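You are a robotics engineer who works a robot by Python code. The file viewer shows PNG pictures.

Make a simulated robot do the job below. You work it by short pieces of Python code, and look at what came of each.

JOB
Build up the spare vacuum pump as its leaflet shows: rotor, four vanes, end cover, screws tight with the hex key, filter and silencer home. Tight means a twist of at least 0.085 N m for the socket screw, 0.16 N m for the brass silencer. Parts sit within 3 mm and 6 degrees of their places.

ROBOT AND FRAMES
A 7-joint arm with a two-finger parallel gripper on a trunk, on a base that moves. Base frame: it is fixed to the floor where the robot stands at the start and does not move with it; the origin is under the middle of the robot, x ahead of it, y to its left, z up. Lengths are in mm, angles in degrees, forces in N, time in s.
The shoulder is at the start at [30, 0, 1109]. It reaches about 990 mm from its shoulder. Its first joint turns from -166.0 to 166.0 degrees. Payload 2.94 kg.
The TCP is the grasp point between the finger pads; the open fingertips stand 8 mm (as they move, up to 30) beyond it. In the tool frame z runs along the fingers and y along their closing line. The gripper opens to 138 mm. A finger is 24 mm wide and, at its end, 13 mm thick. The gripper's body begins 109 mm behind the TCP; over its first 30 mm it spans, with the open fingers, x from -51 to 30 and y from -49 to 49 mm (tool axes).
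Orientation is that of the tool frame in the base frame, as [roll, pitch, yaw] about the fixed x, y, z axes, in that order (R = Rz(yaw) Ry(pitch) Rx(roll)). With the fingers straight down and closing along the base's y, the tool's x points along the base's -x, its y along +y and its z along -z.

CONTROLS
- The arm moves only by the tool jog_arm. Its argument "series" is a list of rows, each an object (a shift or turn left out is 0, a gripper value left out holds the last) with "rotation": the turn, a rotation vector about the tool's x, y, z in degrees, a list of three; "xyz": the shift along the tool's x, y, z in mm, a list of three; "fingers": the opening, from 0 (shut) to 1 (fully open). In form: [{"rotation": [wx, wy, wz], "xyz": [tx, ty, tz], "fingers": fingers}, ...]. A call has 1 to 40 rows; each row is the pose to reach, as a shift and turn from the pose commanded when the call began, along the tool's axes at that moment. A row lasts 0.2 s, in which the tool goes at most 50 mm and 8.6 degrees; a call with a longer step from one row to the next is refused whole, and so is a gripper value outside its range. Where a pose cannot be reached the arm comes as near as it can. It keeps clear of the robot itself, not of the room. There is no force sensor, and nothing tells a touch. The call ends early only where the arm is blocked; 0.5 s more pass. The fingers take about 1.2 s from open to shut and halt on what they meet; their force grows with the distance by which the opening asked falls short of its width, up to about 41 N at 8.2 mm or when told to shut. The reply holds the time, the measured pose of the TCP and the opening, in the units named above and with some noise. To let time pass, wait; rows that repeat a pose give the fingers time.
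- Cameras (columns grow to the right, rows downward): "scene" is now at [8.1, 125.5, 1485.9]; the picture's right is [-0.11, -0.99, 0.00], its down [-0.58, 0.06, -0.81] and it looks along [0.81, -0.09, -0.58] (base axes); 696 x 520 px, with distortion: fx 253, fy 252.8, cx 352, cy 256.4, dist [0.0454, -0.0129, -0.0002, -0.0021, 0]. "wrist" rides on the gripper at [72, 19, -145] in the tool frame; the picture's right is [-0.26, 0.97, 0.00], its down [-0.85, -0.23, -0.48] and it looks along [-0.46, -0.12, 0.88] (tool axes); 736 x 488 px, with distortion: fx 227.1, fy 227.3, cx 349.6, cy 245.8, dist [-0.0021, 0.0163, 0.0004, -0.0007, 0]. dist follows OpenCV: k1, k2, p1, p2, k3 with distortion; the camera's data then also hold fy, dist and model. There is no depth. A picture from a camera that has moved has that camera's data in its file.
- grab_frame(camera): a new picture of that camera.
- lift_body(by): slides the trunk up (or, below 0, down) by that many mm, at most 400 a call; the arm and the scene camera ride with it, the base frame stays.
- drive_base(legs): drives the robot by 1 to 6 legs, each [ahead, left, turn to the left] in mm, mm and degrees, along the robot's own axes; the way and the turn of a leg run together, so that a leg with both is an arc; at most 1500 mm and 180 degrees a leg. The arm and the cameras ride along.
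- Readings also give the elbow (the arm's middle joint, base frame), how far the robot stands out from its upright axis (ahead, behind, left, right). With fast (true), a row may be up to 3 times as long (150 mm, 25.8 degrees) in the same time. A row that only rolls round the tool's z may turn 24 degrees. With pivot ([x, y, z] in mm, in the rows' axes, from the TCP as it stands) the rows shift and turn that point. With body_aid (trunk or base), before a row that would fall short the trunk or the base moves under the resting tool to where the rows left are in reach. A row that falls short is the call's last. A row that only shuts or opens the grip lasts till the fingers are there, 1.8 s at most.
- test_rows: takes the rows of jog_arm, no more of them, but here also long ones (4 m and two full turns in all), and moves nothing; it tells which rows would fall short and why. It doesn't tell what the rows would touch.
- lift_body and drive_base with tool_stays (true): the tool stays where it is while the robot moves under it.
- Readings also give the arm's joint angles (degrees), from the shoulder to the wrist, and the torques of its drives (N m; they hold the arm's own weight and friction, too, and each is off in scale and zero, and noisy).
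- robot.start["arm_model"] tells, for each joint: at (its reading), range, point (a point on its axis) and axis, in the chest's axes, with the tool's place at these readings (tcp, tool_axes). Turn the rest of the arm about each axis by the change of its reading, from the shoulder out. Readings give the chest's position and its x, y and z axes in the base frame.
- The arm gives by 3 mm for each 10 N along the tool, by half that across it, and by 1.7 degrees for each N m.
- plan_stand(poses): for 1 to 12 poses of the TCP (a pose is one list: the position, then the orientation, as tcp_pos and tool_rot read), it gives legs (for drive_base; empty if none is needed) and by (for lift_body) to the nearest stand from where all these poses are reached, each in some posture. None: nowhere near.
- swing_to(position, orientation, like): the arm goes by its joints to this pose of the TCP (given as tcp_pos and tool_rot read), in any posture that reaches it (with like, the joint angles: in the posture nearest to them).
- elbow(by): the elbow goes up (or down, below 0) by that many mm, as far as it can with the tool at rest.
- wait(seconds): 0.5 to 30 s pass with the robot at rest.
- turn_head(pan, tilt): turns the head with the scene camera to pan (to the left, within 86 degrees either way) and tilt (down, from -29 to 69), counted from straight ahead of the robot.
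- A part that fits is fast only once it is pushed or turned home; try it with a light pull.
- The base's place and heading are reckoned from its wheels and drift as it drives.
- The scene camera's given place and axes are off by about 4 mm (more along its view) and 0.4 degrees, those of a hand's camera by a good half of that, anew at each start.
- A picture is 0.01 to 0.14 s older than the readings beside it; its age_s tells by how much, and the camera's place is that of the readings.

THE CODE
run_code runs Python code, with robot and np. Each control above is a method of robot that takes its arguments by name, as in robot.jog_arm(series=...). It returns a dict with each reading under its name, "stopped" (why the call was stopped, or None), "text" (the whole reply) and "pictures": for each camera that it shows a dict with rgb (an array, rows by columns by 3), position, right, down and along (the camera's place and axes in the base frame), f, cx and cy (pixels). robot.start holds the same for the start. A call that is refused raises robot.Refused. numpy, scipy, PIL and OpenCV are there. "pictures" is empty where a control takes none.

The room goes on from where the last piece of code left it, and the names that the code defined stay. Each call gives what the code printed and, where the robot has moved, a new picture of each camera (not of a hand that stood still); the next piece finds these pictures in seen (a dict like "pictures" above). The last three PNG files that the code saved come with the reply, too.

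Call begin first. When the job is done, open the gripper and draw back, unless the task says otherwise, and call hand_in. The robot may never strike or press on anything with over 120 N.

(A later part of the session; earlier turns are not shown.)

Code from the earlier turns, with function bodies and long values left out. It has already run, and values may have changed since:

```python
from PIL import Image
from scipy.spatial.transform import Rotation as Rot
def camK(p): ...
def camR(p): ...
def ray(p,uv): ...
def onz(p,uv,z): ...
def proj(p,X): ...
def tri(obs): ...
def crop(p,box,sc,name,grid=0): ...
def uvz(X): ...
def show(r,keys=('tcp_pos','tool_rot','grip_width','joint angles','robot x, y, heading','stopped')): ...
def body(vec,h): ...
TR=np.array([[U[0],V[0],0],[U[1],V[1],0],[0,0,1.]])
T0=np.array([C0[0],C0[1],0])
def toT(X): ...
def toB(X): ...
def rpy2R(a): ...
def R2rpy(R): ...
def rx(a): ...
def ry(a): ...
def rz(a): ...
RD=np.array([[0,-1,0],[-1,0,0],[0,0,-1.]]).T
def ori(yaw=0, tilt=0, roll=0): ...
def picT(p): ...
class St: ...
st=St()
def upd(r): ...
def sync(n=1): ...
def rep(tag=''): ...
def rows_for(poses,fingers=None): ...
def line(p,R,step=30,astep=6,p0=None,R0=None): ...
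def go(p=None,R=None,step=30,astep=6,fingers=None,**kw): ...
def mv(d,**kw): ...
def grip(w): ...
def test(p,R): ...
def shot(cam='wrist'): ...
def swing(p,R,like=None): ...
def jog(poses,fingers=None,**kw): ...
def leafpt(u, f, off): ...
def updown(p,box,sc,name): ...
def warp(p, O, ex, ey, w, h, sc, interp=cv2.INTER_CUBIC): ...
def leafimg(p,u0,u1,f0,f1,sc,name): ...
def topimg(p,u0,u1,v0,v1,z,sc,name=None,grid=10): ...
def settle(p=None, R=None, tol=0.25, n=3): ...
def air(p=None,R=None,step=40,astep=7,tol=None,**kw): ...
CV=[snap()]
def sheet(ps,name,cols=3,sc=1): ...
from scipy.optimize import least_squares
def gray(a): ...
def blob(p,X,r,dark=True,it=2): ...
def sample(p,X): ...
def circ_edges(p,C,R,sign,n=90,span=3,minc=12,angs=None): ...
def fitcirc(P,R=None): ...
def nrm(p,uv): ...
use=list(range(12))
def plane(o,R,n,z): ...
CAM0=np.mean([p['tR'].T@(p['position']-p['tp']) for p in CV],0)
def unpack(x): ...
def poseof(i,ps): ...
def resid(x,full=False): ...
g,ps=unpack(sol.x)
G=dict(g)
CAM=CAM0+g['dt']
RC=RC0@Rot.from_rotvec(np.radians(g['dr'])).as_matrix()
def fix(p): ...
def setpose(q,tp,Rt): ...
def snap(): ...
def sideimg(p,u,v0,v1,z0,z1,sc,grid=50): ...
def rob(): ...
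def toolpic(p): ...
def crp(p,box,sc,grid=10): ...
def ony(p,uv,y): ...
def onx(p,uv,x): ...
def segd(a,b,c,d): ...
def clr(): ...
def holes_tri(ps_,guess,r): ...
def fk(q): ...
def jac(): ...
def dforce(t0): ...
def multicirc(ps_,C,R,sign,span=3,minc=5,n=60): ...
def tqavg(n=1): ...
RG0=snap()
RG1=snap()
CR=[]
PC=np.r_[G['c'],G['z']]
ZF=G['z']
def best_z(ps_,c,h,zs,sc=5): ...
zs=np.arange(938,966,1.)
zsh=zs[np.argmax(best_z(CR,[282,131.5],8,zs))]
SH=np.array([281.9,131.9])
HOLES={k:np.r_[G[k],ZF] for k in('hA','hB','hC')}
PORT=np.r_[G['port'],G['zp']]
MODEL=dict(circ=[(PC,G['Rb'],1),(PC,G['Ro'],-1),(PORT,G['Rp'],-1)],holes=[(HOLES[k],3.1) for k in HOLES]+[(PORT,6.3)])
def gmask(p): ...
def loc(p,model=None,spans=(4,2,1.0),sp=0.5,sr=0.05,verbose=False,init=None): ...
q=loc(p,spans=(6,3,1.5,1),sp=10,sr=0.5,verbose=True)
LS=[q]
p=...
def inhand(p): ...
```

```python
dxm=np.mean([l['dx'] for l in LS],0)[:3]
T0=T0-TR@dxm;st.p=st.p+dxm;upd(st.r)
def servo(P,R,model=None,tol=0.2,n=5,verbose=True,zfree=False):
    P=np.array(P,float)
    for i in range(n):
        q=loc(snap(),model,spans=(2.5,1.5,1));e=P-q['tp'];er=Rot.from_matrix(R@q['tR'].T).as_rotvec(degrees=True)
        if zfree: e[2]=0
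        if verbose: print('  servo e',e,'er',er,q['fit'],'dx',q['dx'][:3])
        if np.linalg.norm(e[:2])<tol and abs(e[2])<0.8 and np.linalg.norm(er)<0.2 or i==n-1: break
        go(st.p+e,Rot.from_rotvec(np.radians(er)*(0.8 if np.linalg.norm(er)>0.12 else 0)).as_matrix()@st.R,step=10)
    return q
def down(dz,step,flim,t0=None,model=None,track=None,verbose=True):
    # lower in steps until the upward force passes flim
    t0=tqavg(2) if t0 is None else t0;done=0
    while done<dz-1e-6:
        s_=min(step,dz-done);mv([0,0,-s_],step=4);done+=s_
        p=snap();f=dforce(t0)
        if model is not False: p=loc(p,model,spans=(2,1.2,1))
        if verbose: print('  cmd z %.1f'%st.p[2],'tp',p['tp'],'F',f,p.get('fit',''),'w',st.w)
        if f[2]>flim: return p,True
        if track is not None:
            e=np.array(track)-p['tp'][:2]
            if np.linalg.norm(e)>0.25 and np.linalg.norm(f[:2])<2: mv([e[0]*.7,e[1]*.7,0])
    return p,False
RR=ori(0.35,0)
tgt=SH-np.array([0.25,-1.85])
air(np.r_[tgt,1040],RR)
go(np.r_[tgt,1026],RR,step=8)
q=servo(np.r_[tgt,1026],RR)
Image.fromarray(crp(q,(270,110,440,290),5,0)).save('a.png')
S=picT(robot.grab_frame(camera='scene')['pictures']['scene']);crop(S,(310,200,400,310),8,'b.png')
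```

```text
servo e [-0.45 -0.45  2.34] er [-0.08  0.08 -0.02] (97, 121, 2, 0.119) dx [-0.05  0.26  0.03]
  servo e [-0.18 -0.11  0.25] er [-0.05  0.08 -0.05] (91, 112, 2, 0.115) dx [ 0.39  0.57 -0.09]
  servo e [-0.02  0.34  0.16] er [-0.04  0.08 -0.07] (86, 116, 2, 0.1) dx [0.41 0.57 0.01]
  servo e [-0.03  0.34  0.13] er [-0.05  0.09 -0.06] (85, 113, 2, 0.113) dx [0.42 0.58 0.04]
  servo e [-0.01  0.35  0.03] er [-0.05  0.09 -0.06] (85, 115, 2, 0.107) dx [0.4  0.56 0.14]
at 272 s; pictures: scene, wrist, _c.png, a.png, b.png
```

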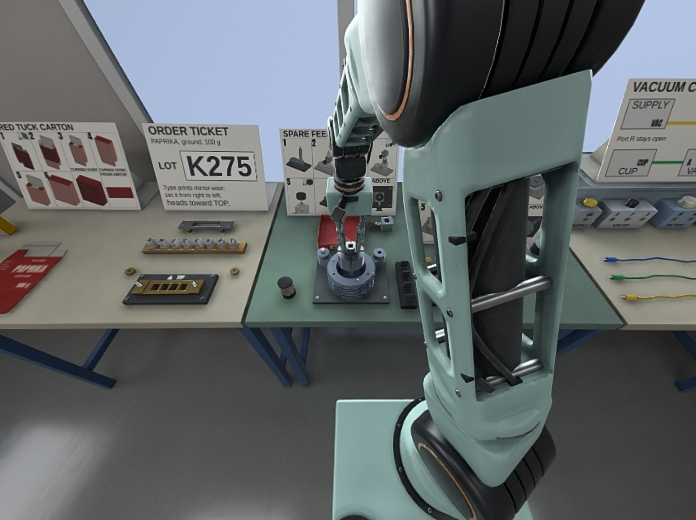

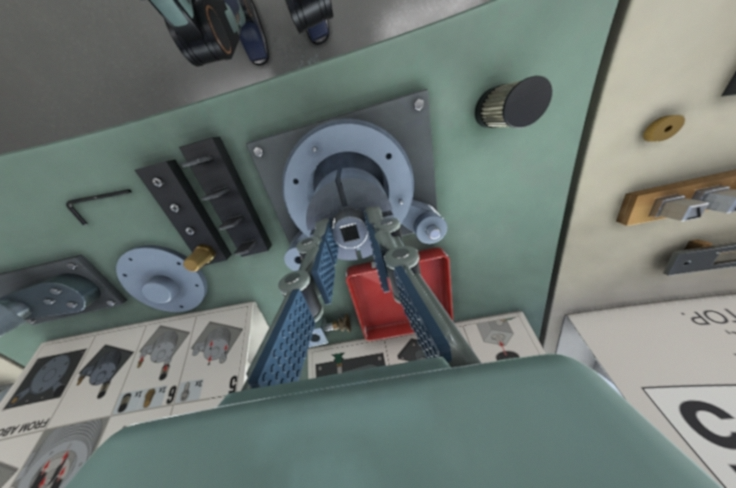

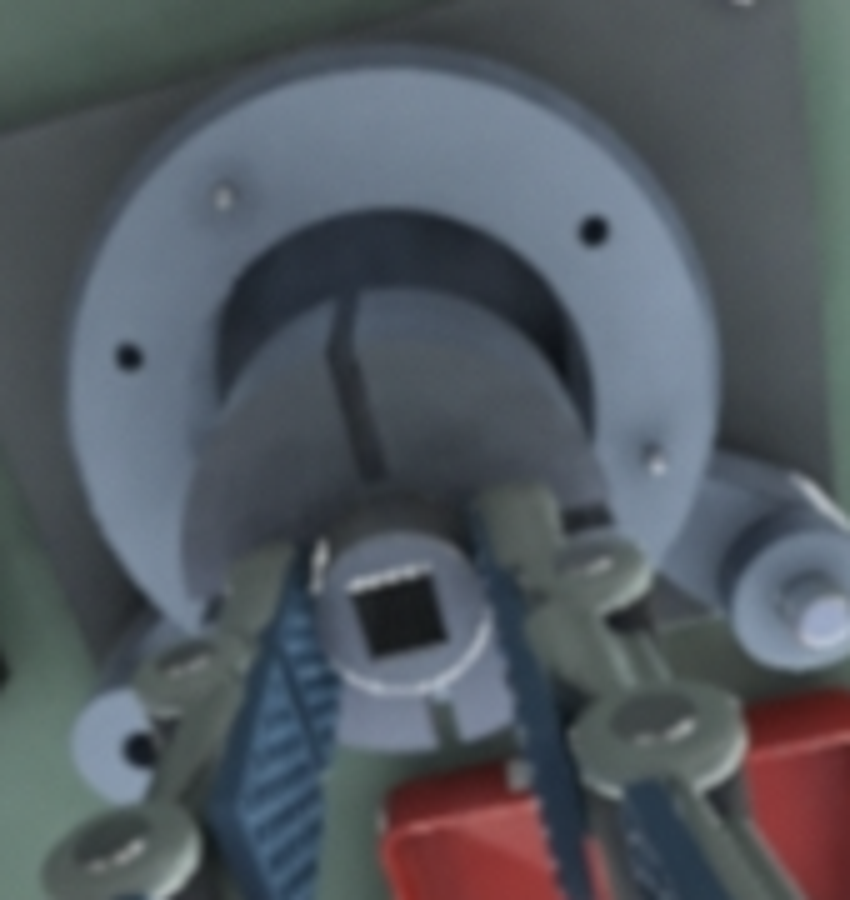

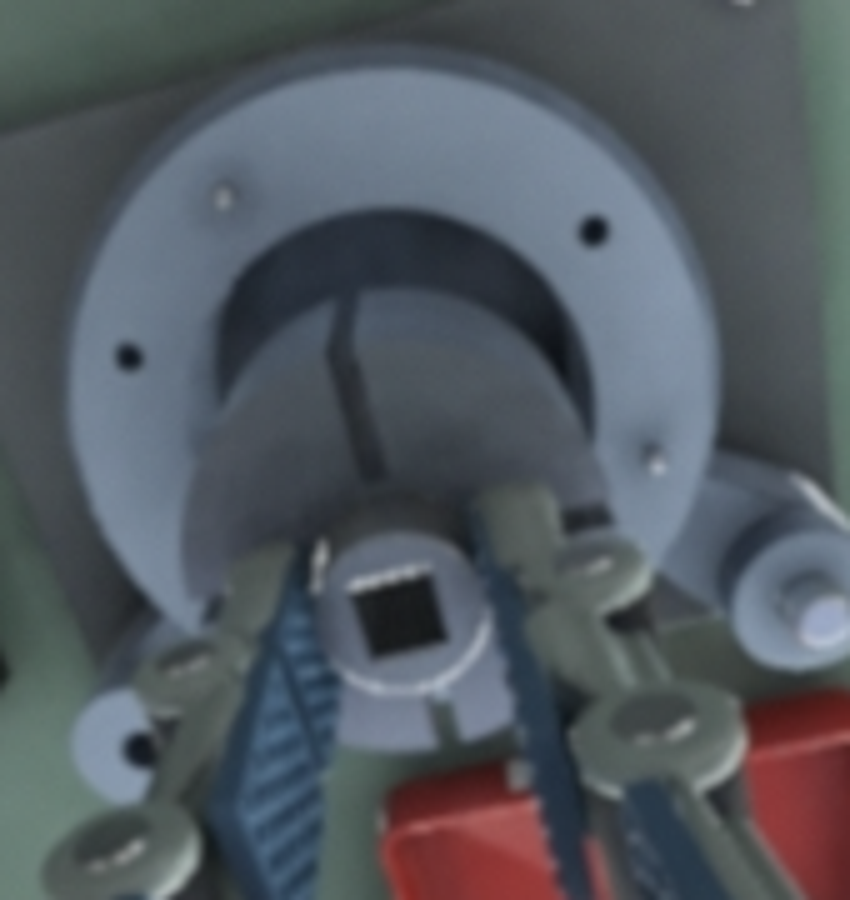

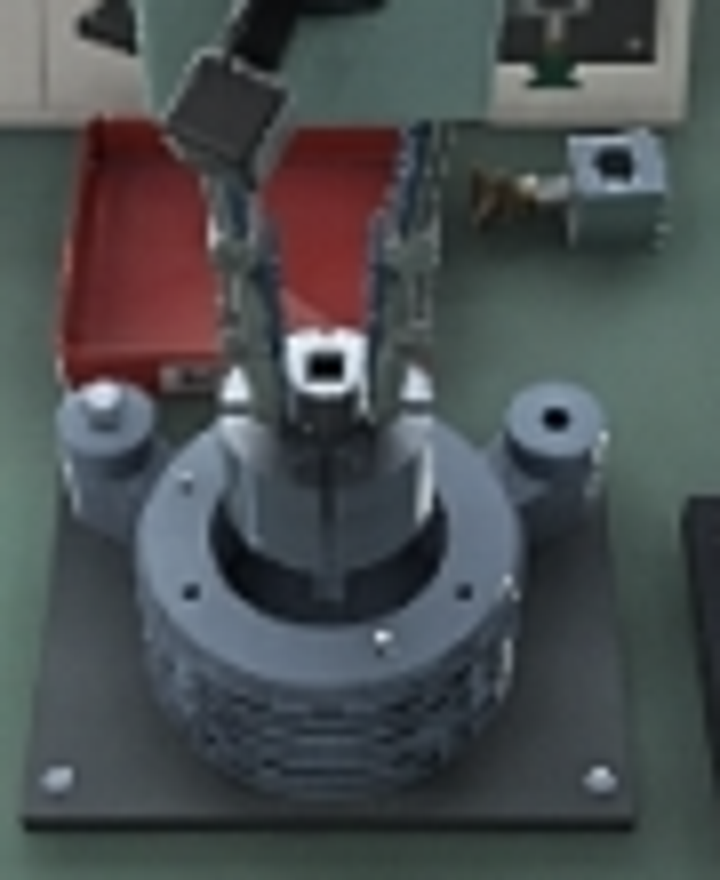

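```python
def crp(p,box,sc,grid=0):
    from PIL import ImageDraw
    im=Image.fromarray(p['rgb']).crop(box); im=im.resize((int(im.width*sc),int(im.height*sc)),Image.BICUBIC)
    if grid:
        d=ImageDraw.Draw(im)
        for x in range((box[0]//grid+1)*grid,box[2],grid):
            X=(x+.5-box[0])*sc; d.text((X+2,2),str(x),fill=(255,255,0))
            for y in range((box[1]//grid+1)*grid,box[3],grid):
                Y=(y+.5-box[1])*sc; d.ellipse([X-1,Y-1,X+1,Y+1],fill=(255,255,0))
        for y in range((box[1]//grid+1)*grid,box[3],grid): d.text((2,(y+.5-box[1])*sc-5),str(y),fill=(255,255,0))
    return np.array(im)
t0=tqavg(2)
p,hit=down(26,2,7,t0,track=tgt)
```

```text
cmd z 1026.9 tp [ 282.45  133.92 1024.85] F [-0.04  0.03 -0.94] (87, 114, 2, 0.11) w 26.2
  cmd z 1024.9 tp [ 281.97  133.07 1022.63] F [-0.02 -0.36  0.27] (92, 114, 2, 0.101) w 26.2
  cmd z 1022.9 tp [ 281.22  133.51 1020.71] F [ 0.32  0.85 -1.29] (99, 119, 2, 0.097) w 26.2
  cmd z 1020.9 tp [ 281.91  134.62 1019.03] F [-0.6   0.33 -1.16] (100, 121, 2, 0.1) w 26.2
  cmd z 1018.9 tp [ 281.63  134.45 1016.42] F [-0.25  0.31 -0.74] (95, 123, 2, 0.105) w 26.2
  cmd z 1016.9 tp [ 282.18  133.5  1013.67] F [-1.63  1.47 -0.4 ] (100, 126, 2, 0.098) w 26.2
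  cmd z 1014.9 tp [ 281.97  134.14 1011.77] F [-0.39  0.52 -0.91] (99, 126, 2, 0.091) w 26.2
  cmd z 1012.9 tp [ 281.72  133.44 1010.77] F [-0.16  1.16  0.07] (100, 128, 2, 0.11) w 26.2
  cmd z 1010.9 tp [ 281.51  133.45 1009.88] F [-0.92  1.9  -0.78] (101, 128, 2, 0.107) w 26.2
  cmd z 1008.9 tp [ 281.36  133.47 1007.54] F [-0.48  1.96 -0.57] (101, 130, 2, 0.103) w 26.2
  cmd z 1006.9 tp [ 281.44  133.38 1005.77] F [ 0.3   1.53 -0.77] (106, 132, 2, 0.102) w 26.2
  cmd z 1004.9 tp [ 281.05  133.48 1002.85] F [ 1.51  2.61 -1.07] (108, 133, 2, 0.093) w 26.2
  cmd z 1002.9 tp [ 281.28  133.81 1000.96] F [ 0.81  0.29 -1.91] (99, 131, 2, 0.097) w 26.2
at 290 s; pictures: scene, wrist
```

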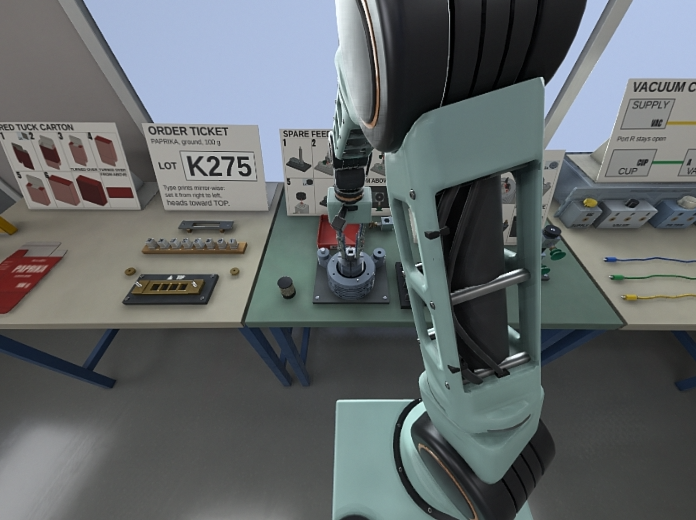

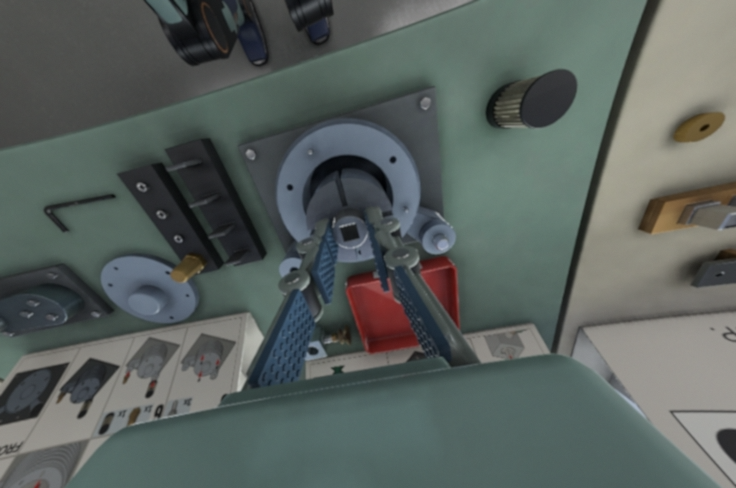

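```python
p,hit=down(28,4,9,t0,track=tgt)
if not hit: p,hit=down(16,1.5,14,t0)
Image.fromarray(crp(p,(260,110,440,300),5)).save('a.png')
```

```text
cmd z 998.9 tp [281.39 134.14 997.01] F [ 0.11  0.38 -2.22] (113, 132, 2, 0.094) w 26.2
  cmd z 994.9 tp [281.74 133.67 992.64] F [-0.6   1.92 -1.38] (115, 138, 2, 0.083) w 26.2
  cmd z 990.9 tp [281.74 133.54 988.35] F [-0.26  4.6  -1.4 ] (118, 137, 2, 0.095) w 26.2
  cmd z 986.9 tp [282.15 133.72 984.38] F [-1.34  3.53 -1.6 ] (118, 139, 3, 0.098) w 26.2
  cmd z 982.9 tp [282.29 133.78 981.17] F [-2.7   3.11 -0.35] (113, 136, 3, 0.096) w 26.2
  cmd z 978.9 tp [282.06 133.85 976.83] F [-1.41  4.2  -2.14] (124, 146, 3, 0.074) w 26.2
  cmd z 974.9 tp [282.09 133.82 974.16] F [-0.9   5.52 -0.92] (126, 145, 3, 0.079) w 26.2
  cmd z 973.4 tp [282.06 133.84 972.64] F [-0.85  5.09 -0.45] (128, 148, 3, 0.09) w 26.2
  cmd z 971.9 tp [282.06 133.86 971.78] F [-0.85  5.05  0.11] (125, 144, 3, 0.074) w 26.2
  cmd z 970.4 tp [282.3  133.87 970.02] F [-2.08  4.73 -0.58] (121, 144, 3, 0.087) w 26.2
  cmd z 968.9 tp [282.21 133.96 967.11] F [-3.31  3.82 -2.15] (121, 145, 3, 0.09) w 26.2
  cmd z 967.4 tp [282.27 133.95 966.44] F [-2.56  3.66 -1.26] (122, 142, 3, 0.092) w 26.2
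  cmd z 965.9 tp [282.26 133.94 965.99] F [-2.84  3.03  1.72] (123, 146, 3, 0.093) w 26.2
  cmd z 964.4 tp [282.28 133.91 965.89] F [-2.92  3.52  3.24] (121, 145, 3, 0.086) w 26.2
  cmd z 962.9 tp [282.22 133.88 965.82] F [-2.99  4.33  8.02] (121, 144, 3, 0.089) w 26.2
  cmd z 961.4 tp [282.2  133.83 965.81] F [-2.73  3.74  9.97] (125, 145, 3, 0.084) w 26.2
  cmd z 959.9 tp [282.2  133.84 965.82] F [-0.84  1.46 14.84] (124, 143, 3, 0.079) w 26.2
at 307 s; pictures: scene, wrist, a.png
```

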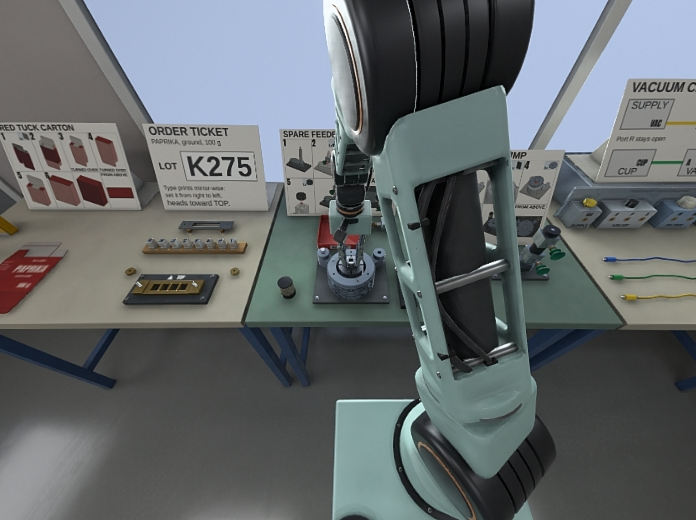

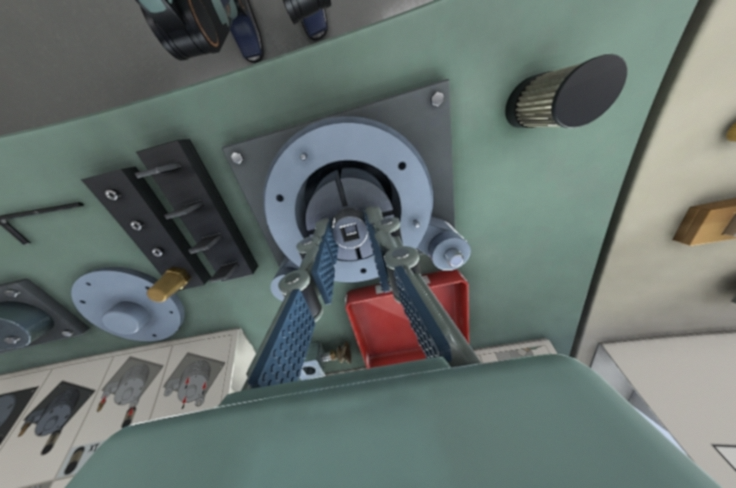

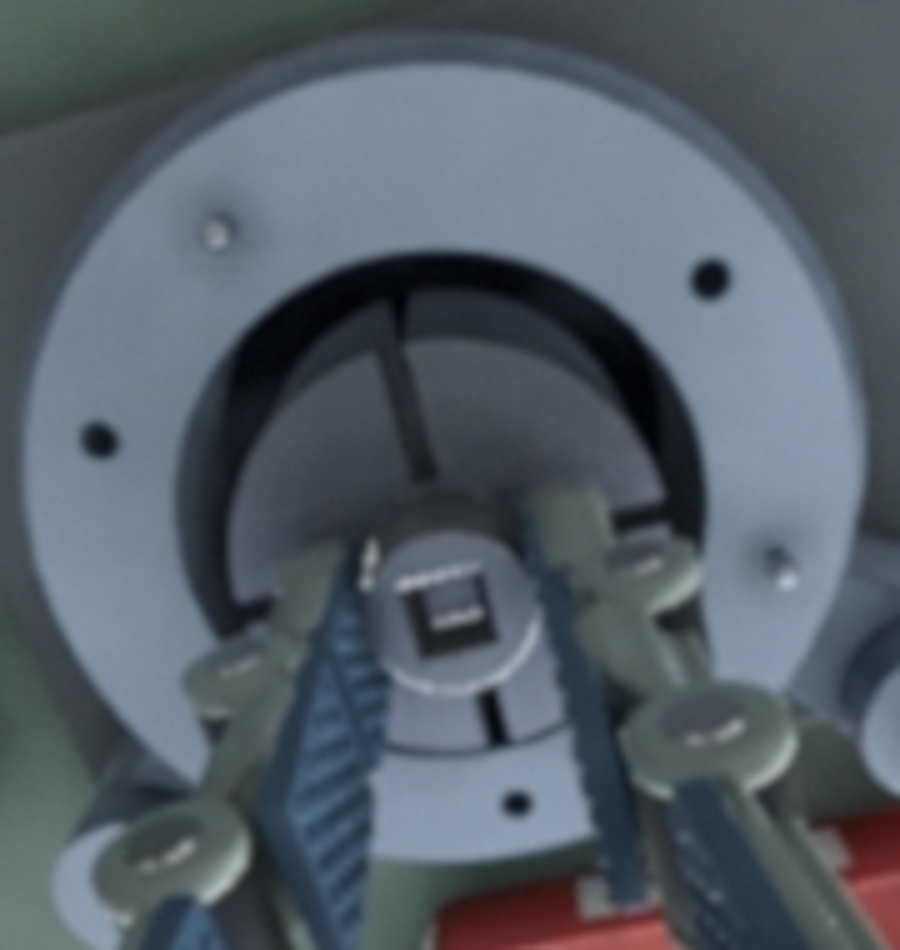

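```python
mv([0,0,4.5],step=3);grip(45);mv([0,0,30],step=10);grip(138)
M2=dict(circ=[(PC,G['Ro'],-1),(PORT,G['Rp'],-1)],holes=MODEL['holes'])
RV=[]
for P,y in [([282,175,985],0),([282,131,985],90),([282,131,985],-90),([282,131,985],0)]:
    air(P,ori(y,0));RV.append(loc(snap(),M2,verbose=True))
sheet([topimg(p,237,327,83,173,935,7,grid=10) for p in RV],'a.png',2)
VV=[]
for P,y,t in [([445,170,945],0,0),([445,110,945],0,0),([440,110,950],90,0),([470,110,950],-90,0)]:
    air([P[0],P[1],max(P[2],st.p[2])],ori(y,t));air(P,ori(y,t));VV.append(loc(snap(),M2,verbose=True))
sheet(VV,'b.png',2,1.3)
```

```text
loc [283.46 175.12 985.76] dx [ 1.08 -0.53  0.69  0.01 -0.03  0.1 ] (104, 124, 4, 0.107)
loc [282.78 130.93 986.75] dx [ 0.28 -0.03  1.45  0.01 -0.    0.05] (116, 127, 4, 0.077)
loc [281.11 131.97 986.07] dx [-0.35  0.78  0.69  0.    0.02  0.07] (108, 127, 4, 0.114)
loc [281.1  131.69 986.01] dx [-0.51 -0.01  0.86  0.02 -0.02  0.04] (118, 133, 4, 0.099)
loc [444.01 171.15 945.99] dx [-1.65 -0.01  0.84  0.    0.01  0.  ] (66, 75, 2, 0.088)
loc [443.25 112.17 945.97] dx [-1.76  0.4   1.38 -0.04  0.01 -0.02] (83, 93, 3, 0.103)
loc [438.54 111.23 951.28] dx [-1.31  0.97  1.67 -0.01  0.03 -0.  ] (64, 79, 3, 0.136)
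loc [468.47 111.74 948.91] dx [-1.2   0.44  0.85  0.01  0.02 -0.01] (33, 33, 1, 0.054)
at 345 s; pictures: scene, wrist, a.png, b.png
```

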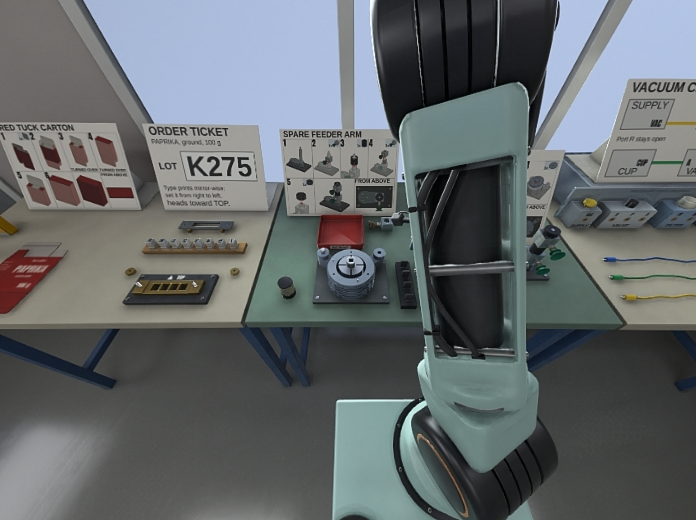

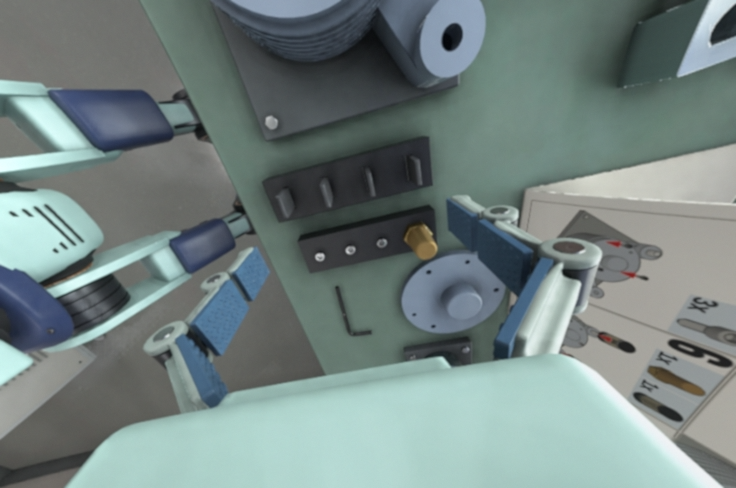

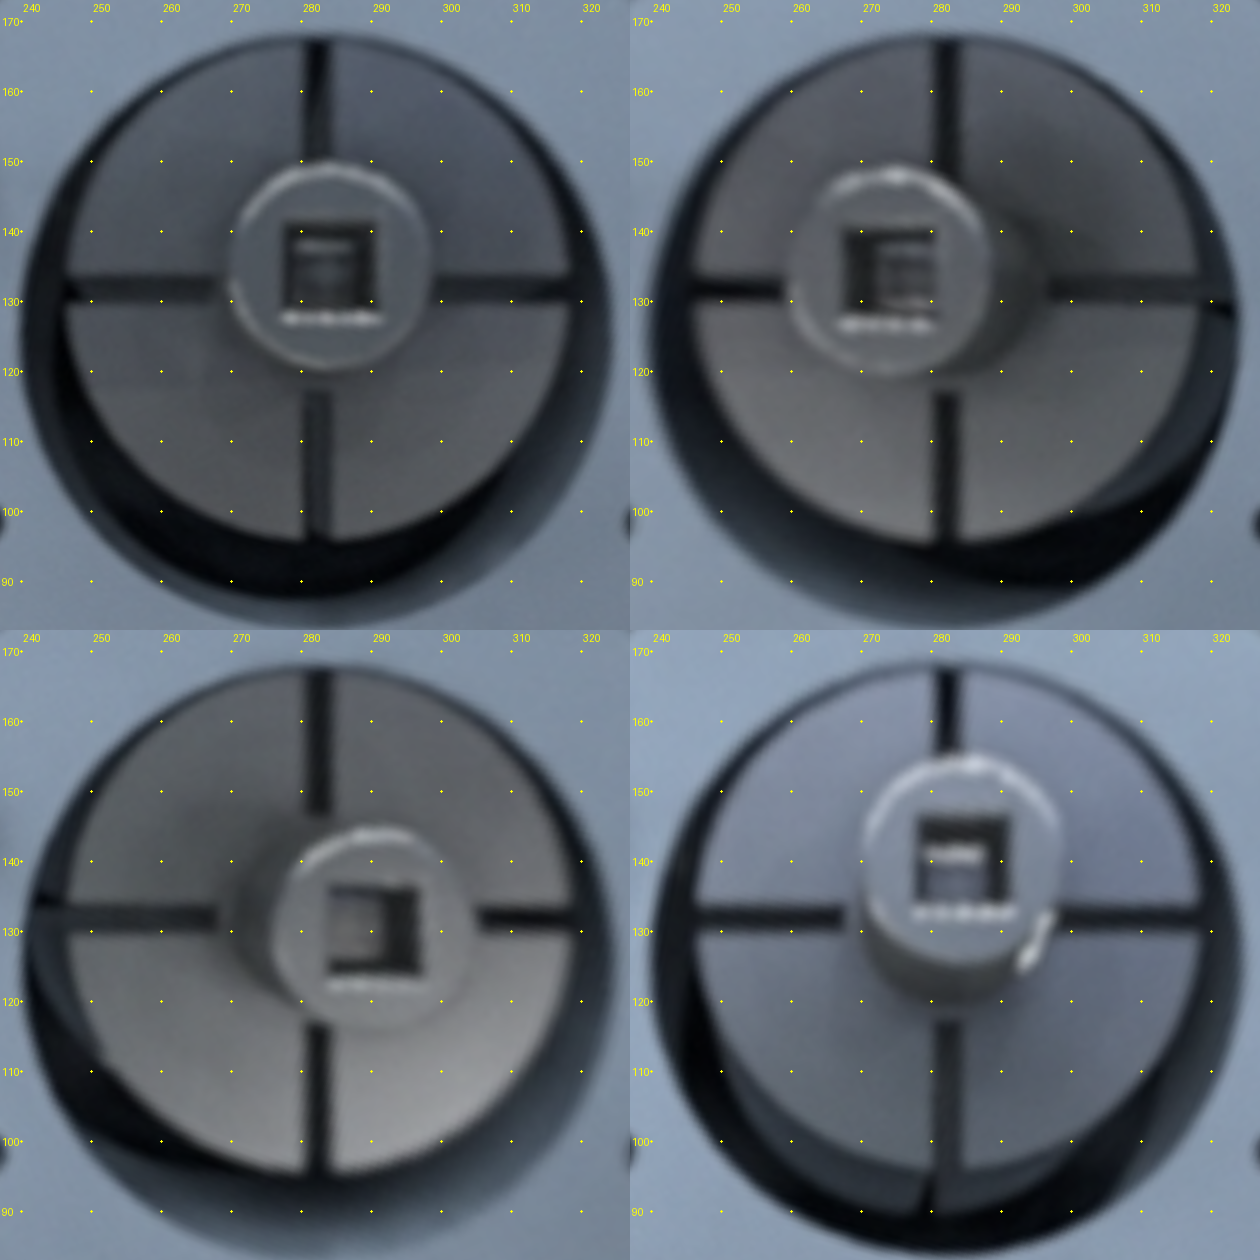

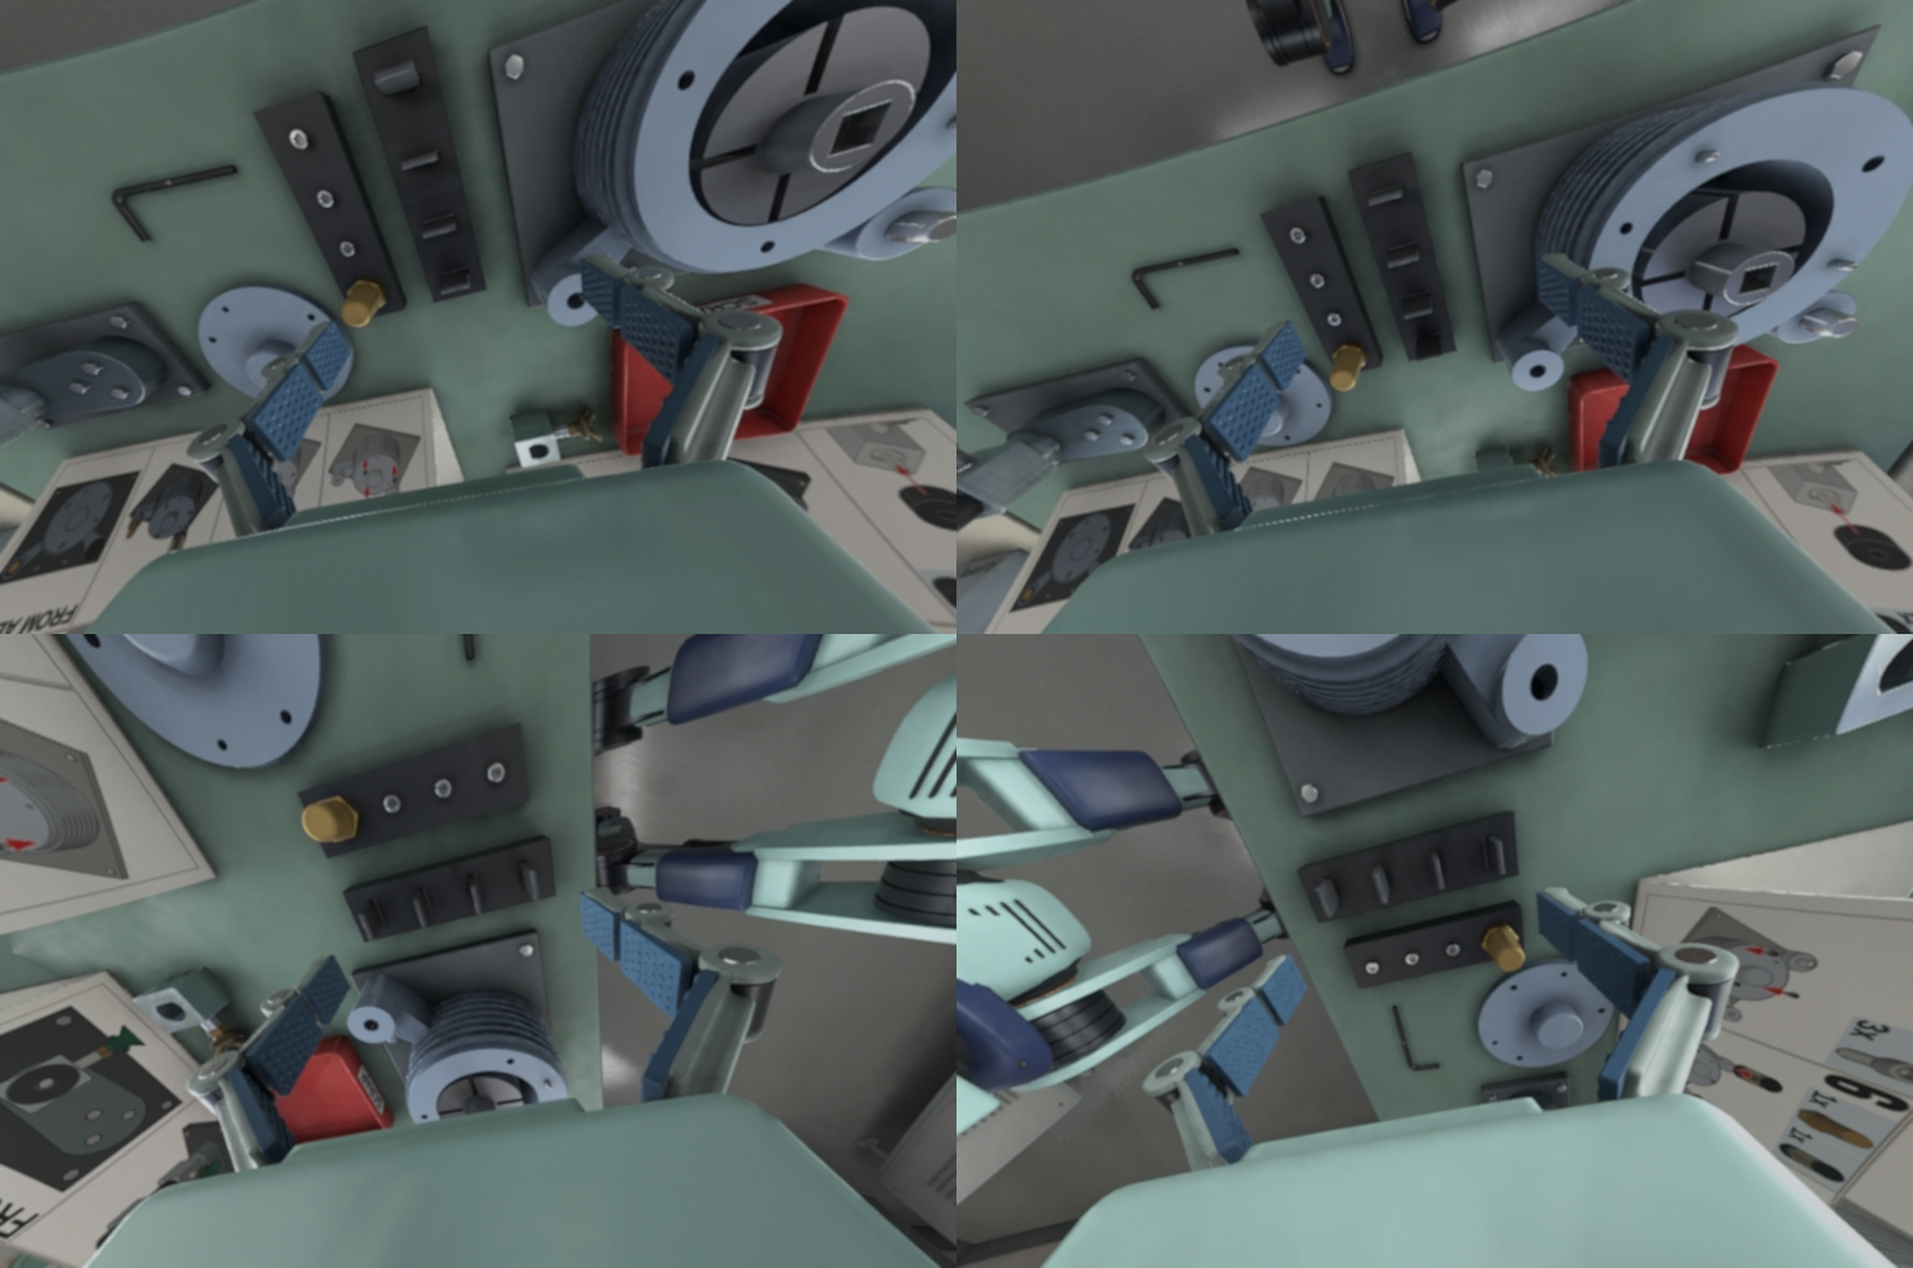

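```python
# raw readings of a located picture
def rawpose(q):
    if 'dx' in q: return q['tp']-q['dx'][:3],Rot.from_rotvec(-np.radians(q['dx'][3:])).as_matrix()@q['tR']
    return q['tp'],q['tR']
ALL=[]
for i,p in enumerate(CV):
    q=loc(fix(p),MODEL,sp=2,sr=0.06);ALL.append((q,0,np.zeros(3),MODEL))
for l in LS: ALL.append((l,1,np.zeros(3),MODEL))
for l in RV+VV: ALL.append((l,1,-dxm,M2))
DAT=[]
for q,stand,sh,mod in ALL:
    q2=dict(q);E=[];H=[]
    for C,Rr,sg in mod['circ']:
        e=circ_edges(q,C,Rr,sg,n=int(max(20,Rr*.7)),span=0.8,minc=8)
        if len(e): E.append(('b' if sg>0 else ('o' if Rr>30 else 'p'),nrm(q,proj(q,e))))
    for k,(C,r) in zip(('hA','hB','hC','port'),mod['holes']):
        b=blob(q,C,r,it=3)
        if b and b[1]['con']>30 and b[1]['ring']<0.13*b[1]['con'] and abs(b[1]['r']-r)<0.9 and np.linalg.norm(b[0]-C)<1: H.append((k,nrm(q,proj(q,b[0]))[0]))
    tp,Rt=rawpose(q);DAT.append(dict(tp=tp+sh,R=Rt,E=E,H=H,stand=stand,x0=q['dx']-np.r_[sh,0,0,0]))
names=dict(c=2,z=1,Rb=1,Ro=1,hA=2,hB=2,hC=2,port=2,zp=1,Rp=1,dt=3,dr=3,off=3,bias=1)
def unp(x):
    g={};i=0
    for k,n in names.items(): g[k]=x[i:i+n] if n>1 else x[i];i+=n
    return g,x[i:].reshape(-1,6)
def res2(x):
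    g,ps=unp(x);r=[];pr=[];RCn=RC@Rot.from_rotvec(np.radians(g['dr'])).as_matrix()
    for d,dx in zip(DAT,ps):
        tp=d['tp']+dx[:3];Rt=Rot.from_rotvec(np.radians(dx[3:])).as_matrix()@d['R']
        if d['stand']: Rz=rz(g['off'][2]);tp=Rz@(tp-PC)+PC+[g['off'][0],g['off'][1],0];Rt=Rz@Rt
        o=tp+Rt@(CAM+g['dt']);R=Rt@RCn
        for k,n in d['E']:
            c,z,Rr,sg=dict(b=(g['c'],g['z'],g['Rb'],-1),o=(g['c'],g['z'],g['Ro'],1),p=(g['port'],g['zp'],g['Rp'],1))[k]
            X=plane(o,R,n,z);px=((X-o)@R[:,2])/227
            r.append((np.hypot(*(X[:,:2]-c).T)-Rr-sg*g['bias']*px)/0.22)
        for k,n in d['H']: r.append((plane(o,R,n,g['zp'] if k=='port' else g['z'])[:2]-g[k])/0.1)
    r=np.concatenate(r);r=np.sign(r)*np.sqrt(2*np.log1p(r*r/2))
    return np.r_[r,(ps/np.array([.45]*3+[.045]*3)).ravel(),(CAM+g['dt']-CAM0)/2.5,g['dr']/0.3]
x0=np.r_[G['c'],G['z'],G['Rb'],G['Ro'],G['hA'],G['hB'],G['hC'],G['port'],G['zp'],G['Rp'],np.zeros(6),0.5,0.9,0,0,np.concatenate([d['x0']-(np.r_[0.5,.9,0,0,0,0] if d['stand'] else 0) for d in DAT])]
so=least_squares(res2,x0,max_nfev=15);g2,ps2=unp(so.x);print(g2);print(ps2.std(0),ps2.mean(0));print(np.sqrt(np.diag(np.linalg.inv(so.jac.T@so.jac)))[:25])
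```

```text
{'c': array([282.09, 125.37]), 'z': np.float64(935.2284462452917), 'Rb': np.float64(42.90122370550018), 'Ro': np.float64(65.81833753798136), 'hA': array([282.22, 180.27]), 'hB': array([234.39,  98.03]), 'hC': array([329.59,  97.77]), 'port': array([370.16, 199.98]), 'zp': np.float64(910.1520959049092), 'Rp': np.float64(18.767620802286004), 'dt': array([ 0.82,  0.32, -1.  ]), 'dr': array([-0.05, -0.03, -0.01]), 'off': array([0.63, 1.02, 0.11]), 'bias': np.float64(0.34323972709473183)}
[0.41 0.42 0.39 0.02 0.01 0.03] [ 0.    0.    0.   -0.01 -0.    0.  ]
[0.13 0.13 0.78 0.06 0.07 0.14 0.14 0.16 0.16 0.13 0.13 0.14 0.14 0.79
 0.05 0.14 0.14 0.79 0.02 0.03 0.05 0.17 0.17 0.02 0.04]
at 345 s; pictures: none, as the robot has not moved
```

```python
T0=T0+TR@dxm
# true = Rz(tp-PC)+PC+off
Rz_=rz(g2['off'][2]);offv=np.r_[g2['off'][:2],0];PCold=PC.copy()
TRn=TR@Rz_.T;T0=T0+TR@PCold-TRn@(PCold+offv);TR=TRn
CAM=CAM+g2['dt'];RC=RC@Rot.from_rotvec(np.radians(g2['dr'])).as_matrix()
G=dict(g2);ZF=G['z'];PC=np.r_[G['c'],ZF];HOLES={k:np.r_[G[k],ZF] for k in('hA','hB','hC')};PORT=np.r_[G['port'],G['zp']]
bb=0.3
MODEL=dict(circ=[(PC,G['Rb']-bb,1),(PC,G['Ro']+bb,-1),(PORT,G['Rp']+bb,-1)],holes=[(HOLES[k],3.1) for k in HOLES]+[(PORT,6.3)])
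M2=dict(circ=MODEL['circ'][1:],holes=MODEL['holes'])
upd(robot.wait(seconds=.5));sync()
AD=[]
for (q,stand,sh,mod),d,dx in zip(ALL,DAT,ps2):
    tp=d['tp']+dx[:3];Rt=Rot.from_rotvec(np.radians(dx[3:])).as_matrix()@d['R']
    if stand: tp=Rz_@(tp-PCold)+PCold+offv;Rt=Rz_@Rt
    AD.append(setpose(dict(q),tp,Rt))
VV=AD[-4:];RV=AD[-8:-4];CR=AD[:16]
def gam(a,k=2.2): a=np.array(a).astype('f4');return np.clip(a*k,0,255).astype('u1')
zs=np.arange(885,905,1.)
for v in (60,100,140,180):
    b=best_z(VV+CR[12:16],[445,v],14,zs);print(v,zs[b.argmax()],b.max())
sheet([gam(topimg(p,415,475,30,210,897,5,grid=10)) for p in VV+CR[13:16]],'a.png',7)
```

```text
60 894.0 0.69572073
100 896.0 0.71781003
140 897.0 0.75929177
180 893.0 0.8654349
at 345 s; pictures: scene, wrist
```

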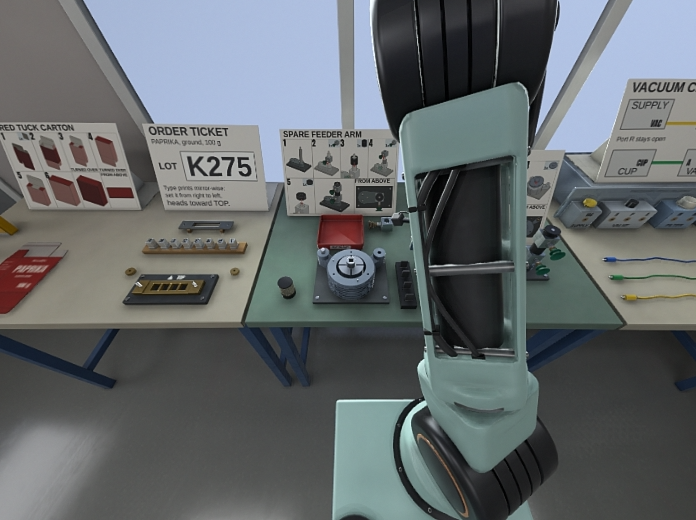

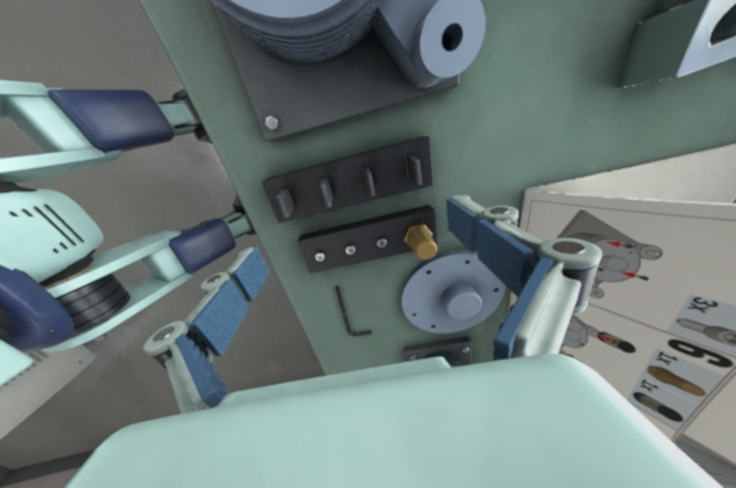

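View /workdir/runs/start0/a.png

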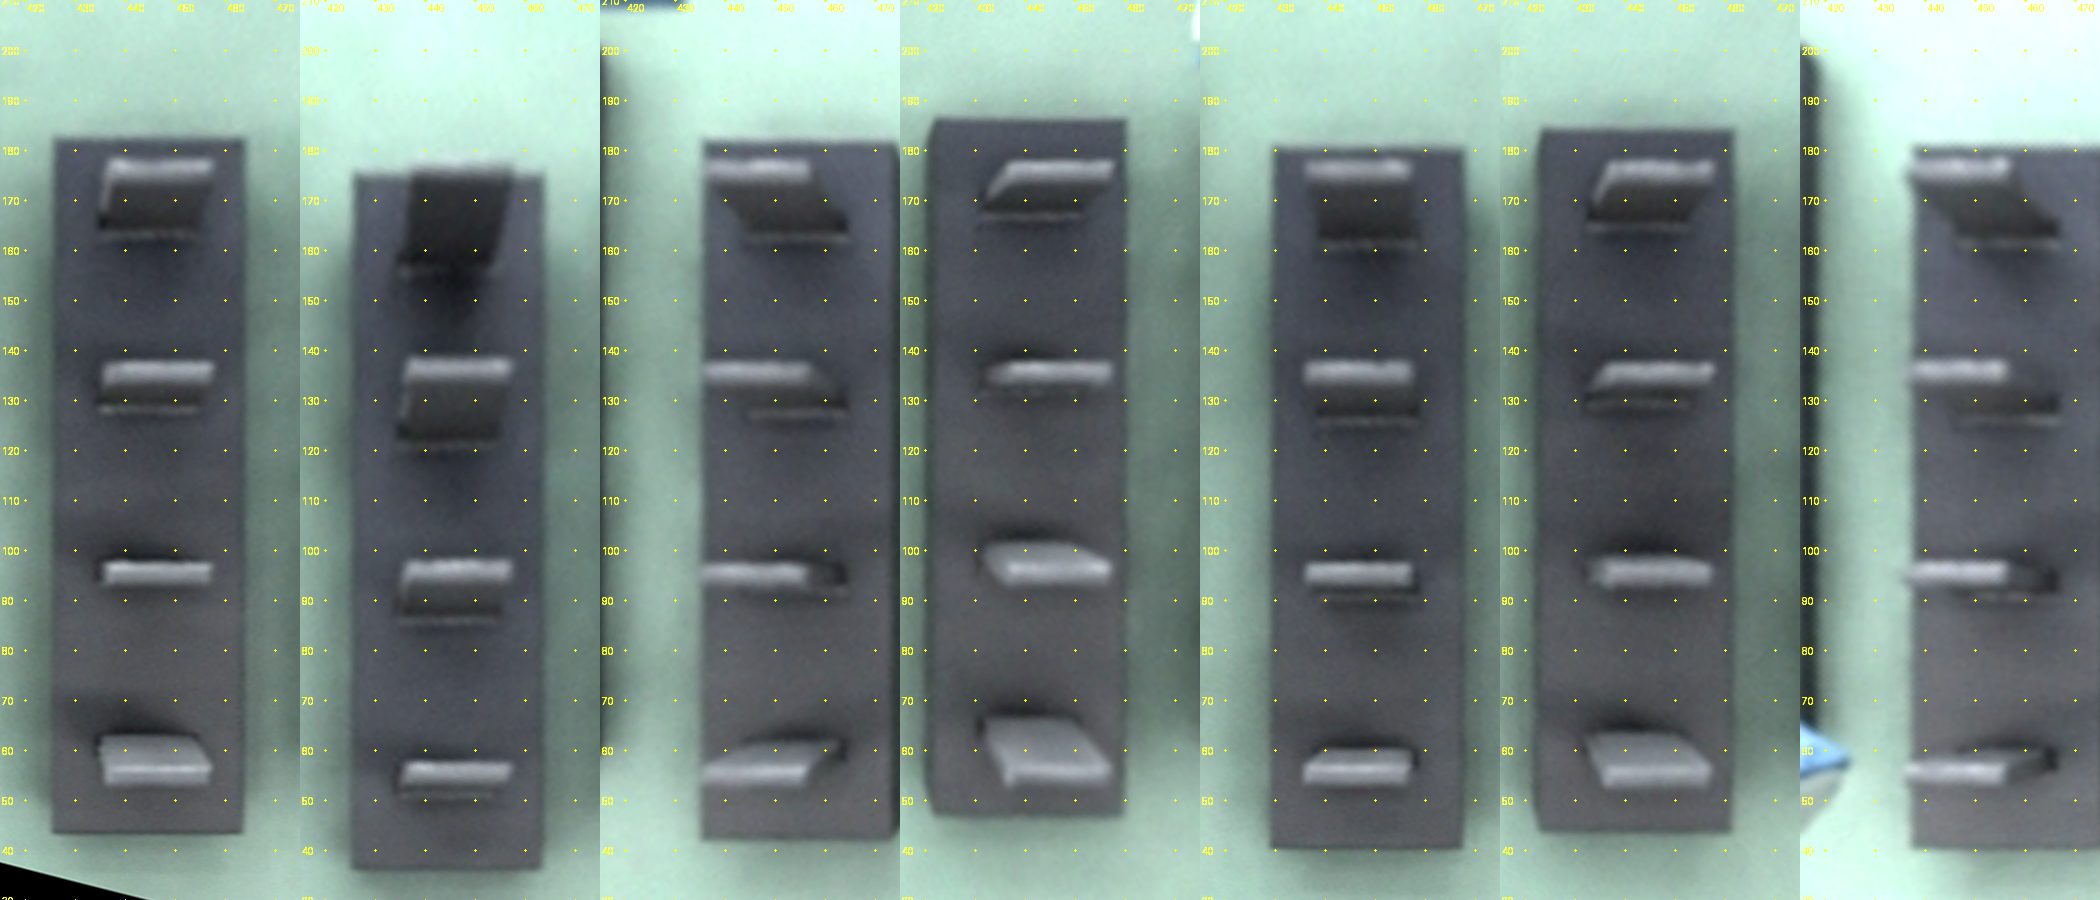

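```python
VU=446.4;VVv=[55.7,95.7,135.8,175.8];VZ=897.5
def vane_meas(p,u,v,z):
    # centre of the vane's bright top face
    sc=8;g=gray(warp(p,[u-16,v+6,z],[1,0,0],[0,-1,0],32,12,sc));return g
def over_vane(i,yaw=90):
    xoff=2.3*np.sign(yaw)
    P=np.array([VU+xoff,VVv[i],940.])
    air([P[0],P[1],max(st.p[2],975)],ori(yaw,0));grip(18)
    air(P,ori(yaw,0),step=20)
    return P
P=over_vane(0)
p=snap();q=loc(p,M2,verbose=True)
sheet([gam(topimg(x,426,466,36,76,VZ,16,grid=5),1.8) for x in(p,q)],'a.png',2)
```

```text
loc [448.44  56.65 938.35] dx [ 0.18  0.19 -1.06 -0.05 -0.02 -0.02] (39, 51, 2, 0.19)
at 354 s; pictures: scene, wrist, a.png
```

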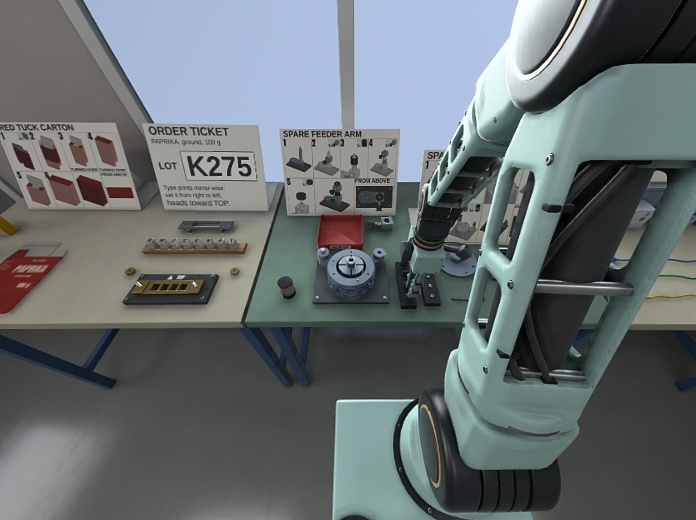

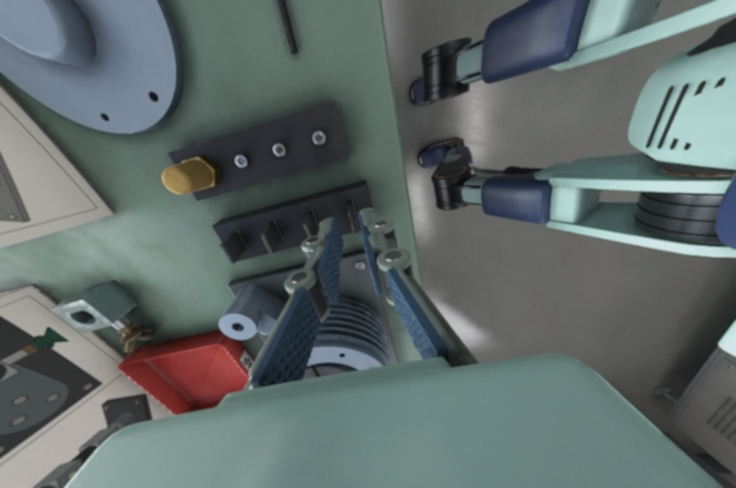

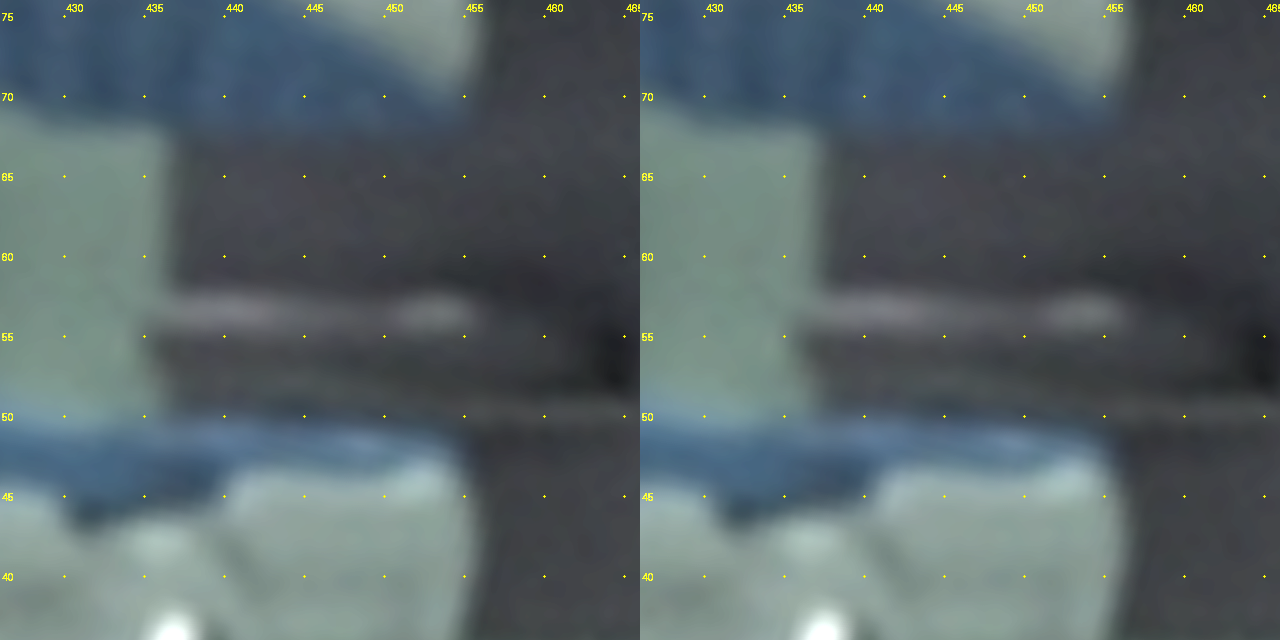

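```python
def here(n=2):
    # mean of the noisy pose fixes at rest
    return snap()['tp']
tg=np.array([VU+2.3,VVv[0],916.])
mv(tg-q['tp'],step=8);p=snap();print(p['tp']-tg)
t0=tqavg(2);grip(0);rep();p=loc(snap(),M2,verbose=True);print(dforce(t0));VG=p
for i in range(4):
    mv([0,0,5],step=3);print(dforce(t0),st.w)
mv([0,0,65],step=20)
air([330,131,1010],ori(90,0));p=snap()
Image.fromarray(gam(crp(p,(310,160,390,260),10,10),1.5)).save('a.png')
```

```text
[ 0.85 -0.    0.09]
 cmd [448.96  54.75 917.65] meas-cmd [ 0.21 -0.07 -0.95] rot [-0.2   0.1  -0.19] w 4.1 q [ -1.6  20.8  -6.8 131.7   5.3  28.  -98.8] stop None
loc [449.71  55.98 915.39] dx [ 0.13  0.34 -0.69 -0.04 -0.02 -0.01] (19, 39, 1, 0.304)
[-0.16 -0.31  0.27]
[ 0.17 -0.84  0.9 ] 4.1
[ 0.12 -1.12  0.6 ] 4.1
[-0.04 -1.76  2.58] 4.1
[-0.48 -1.12  1.45] 4.1
at 364 s; pictures: scene, wrist, a.png
```

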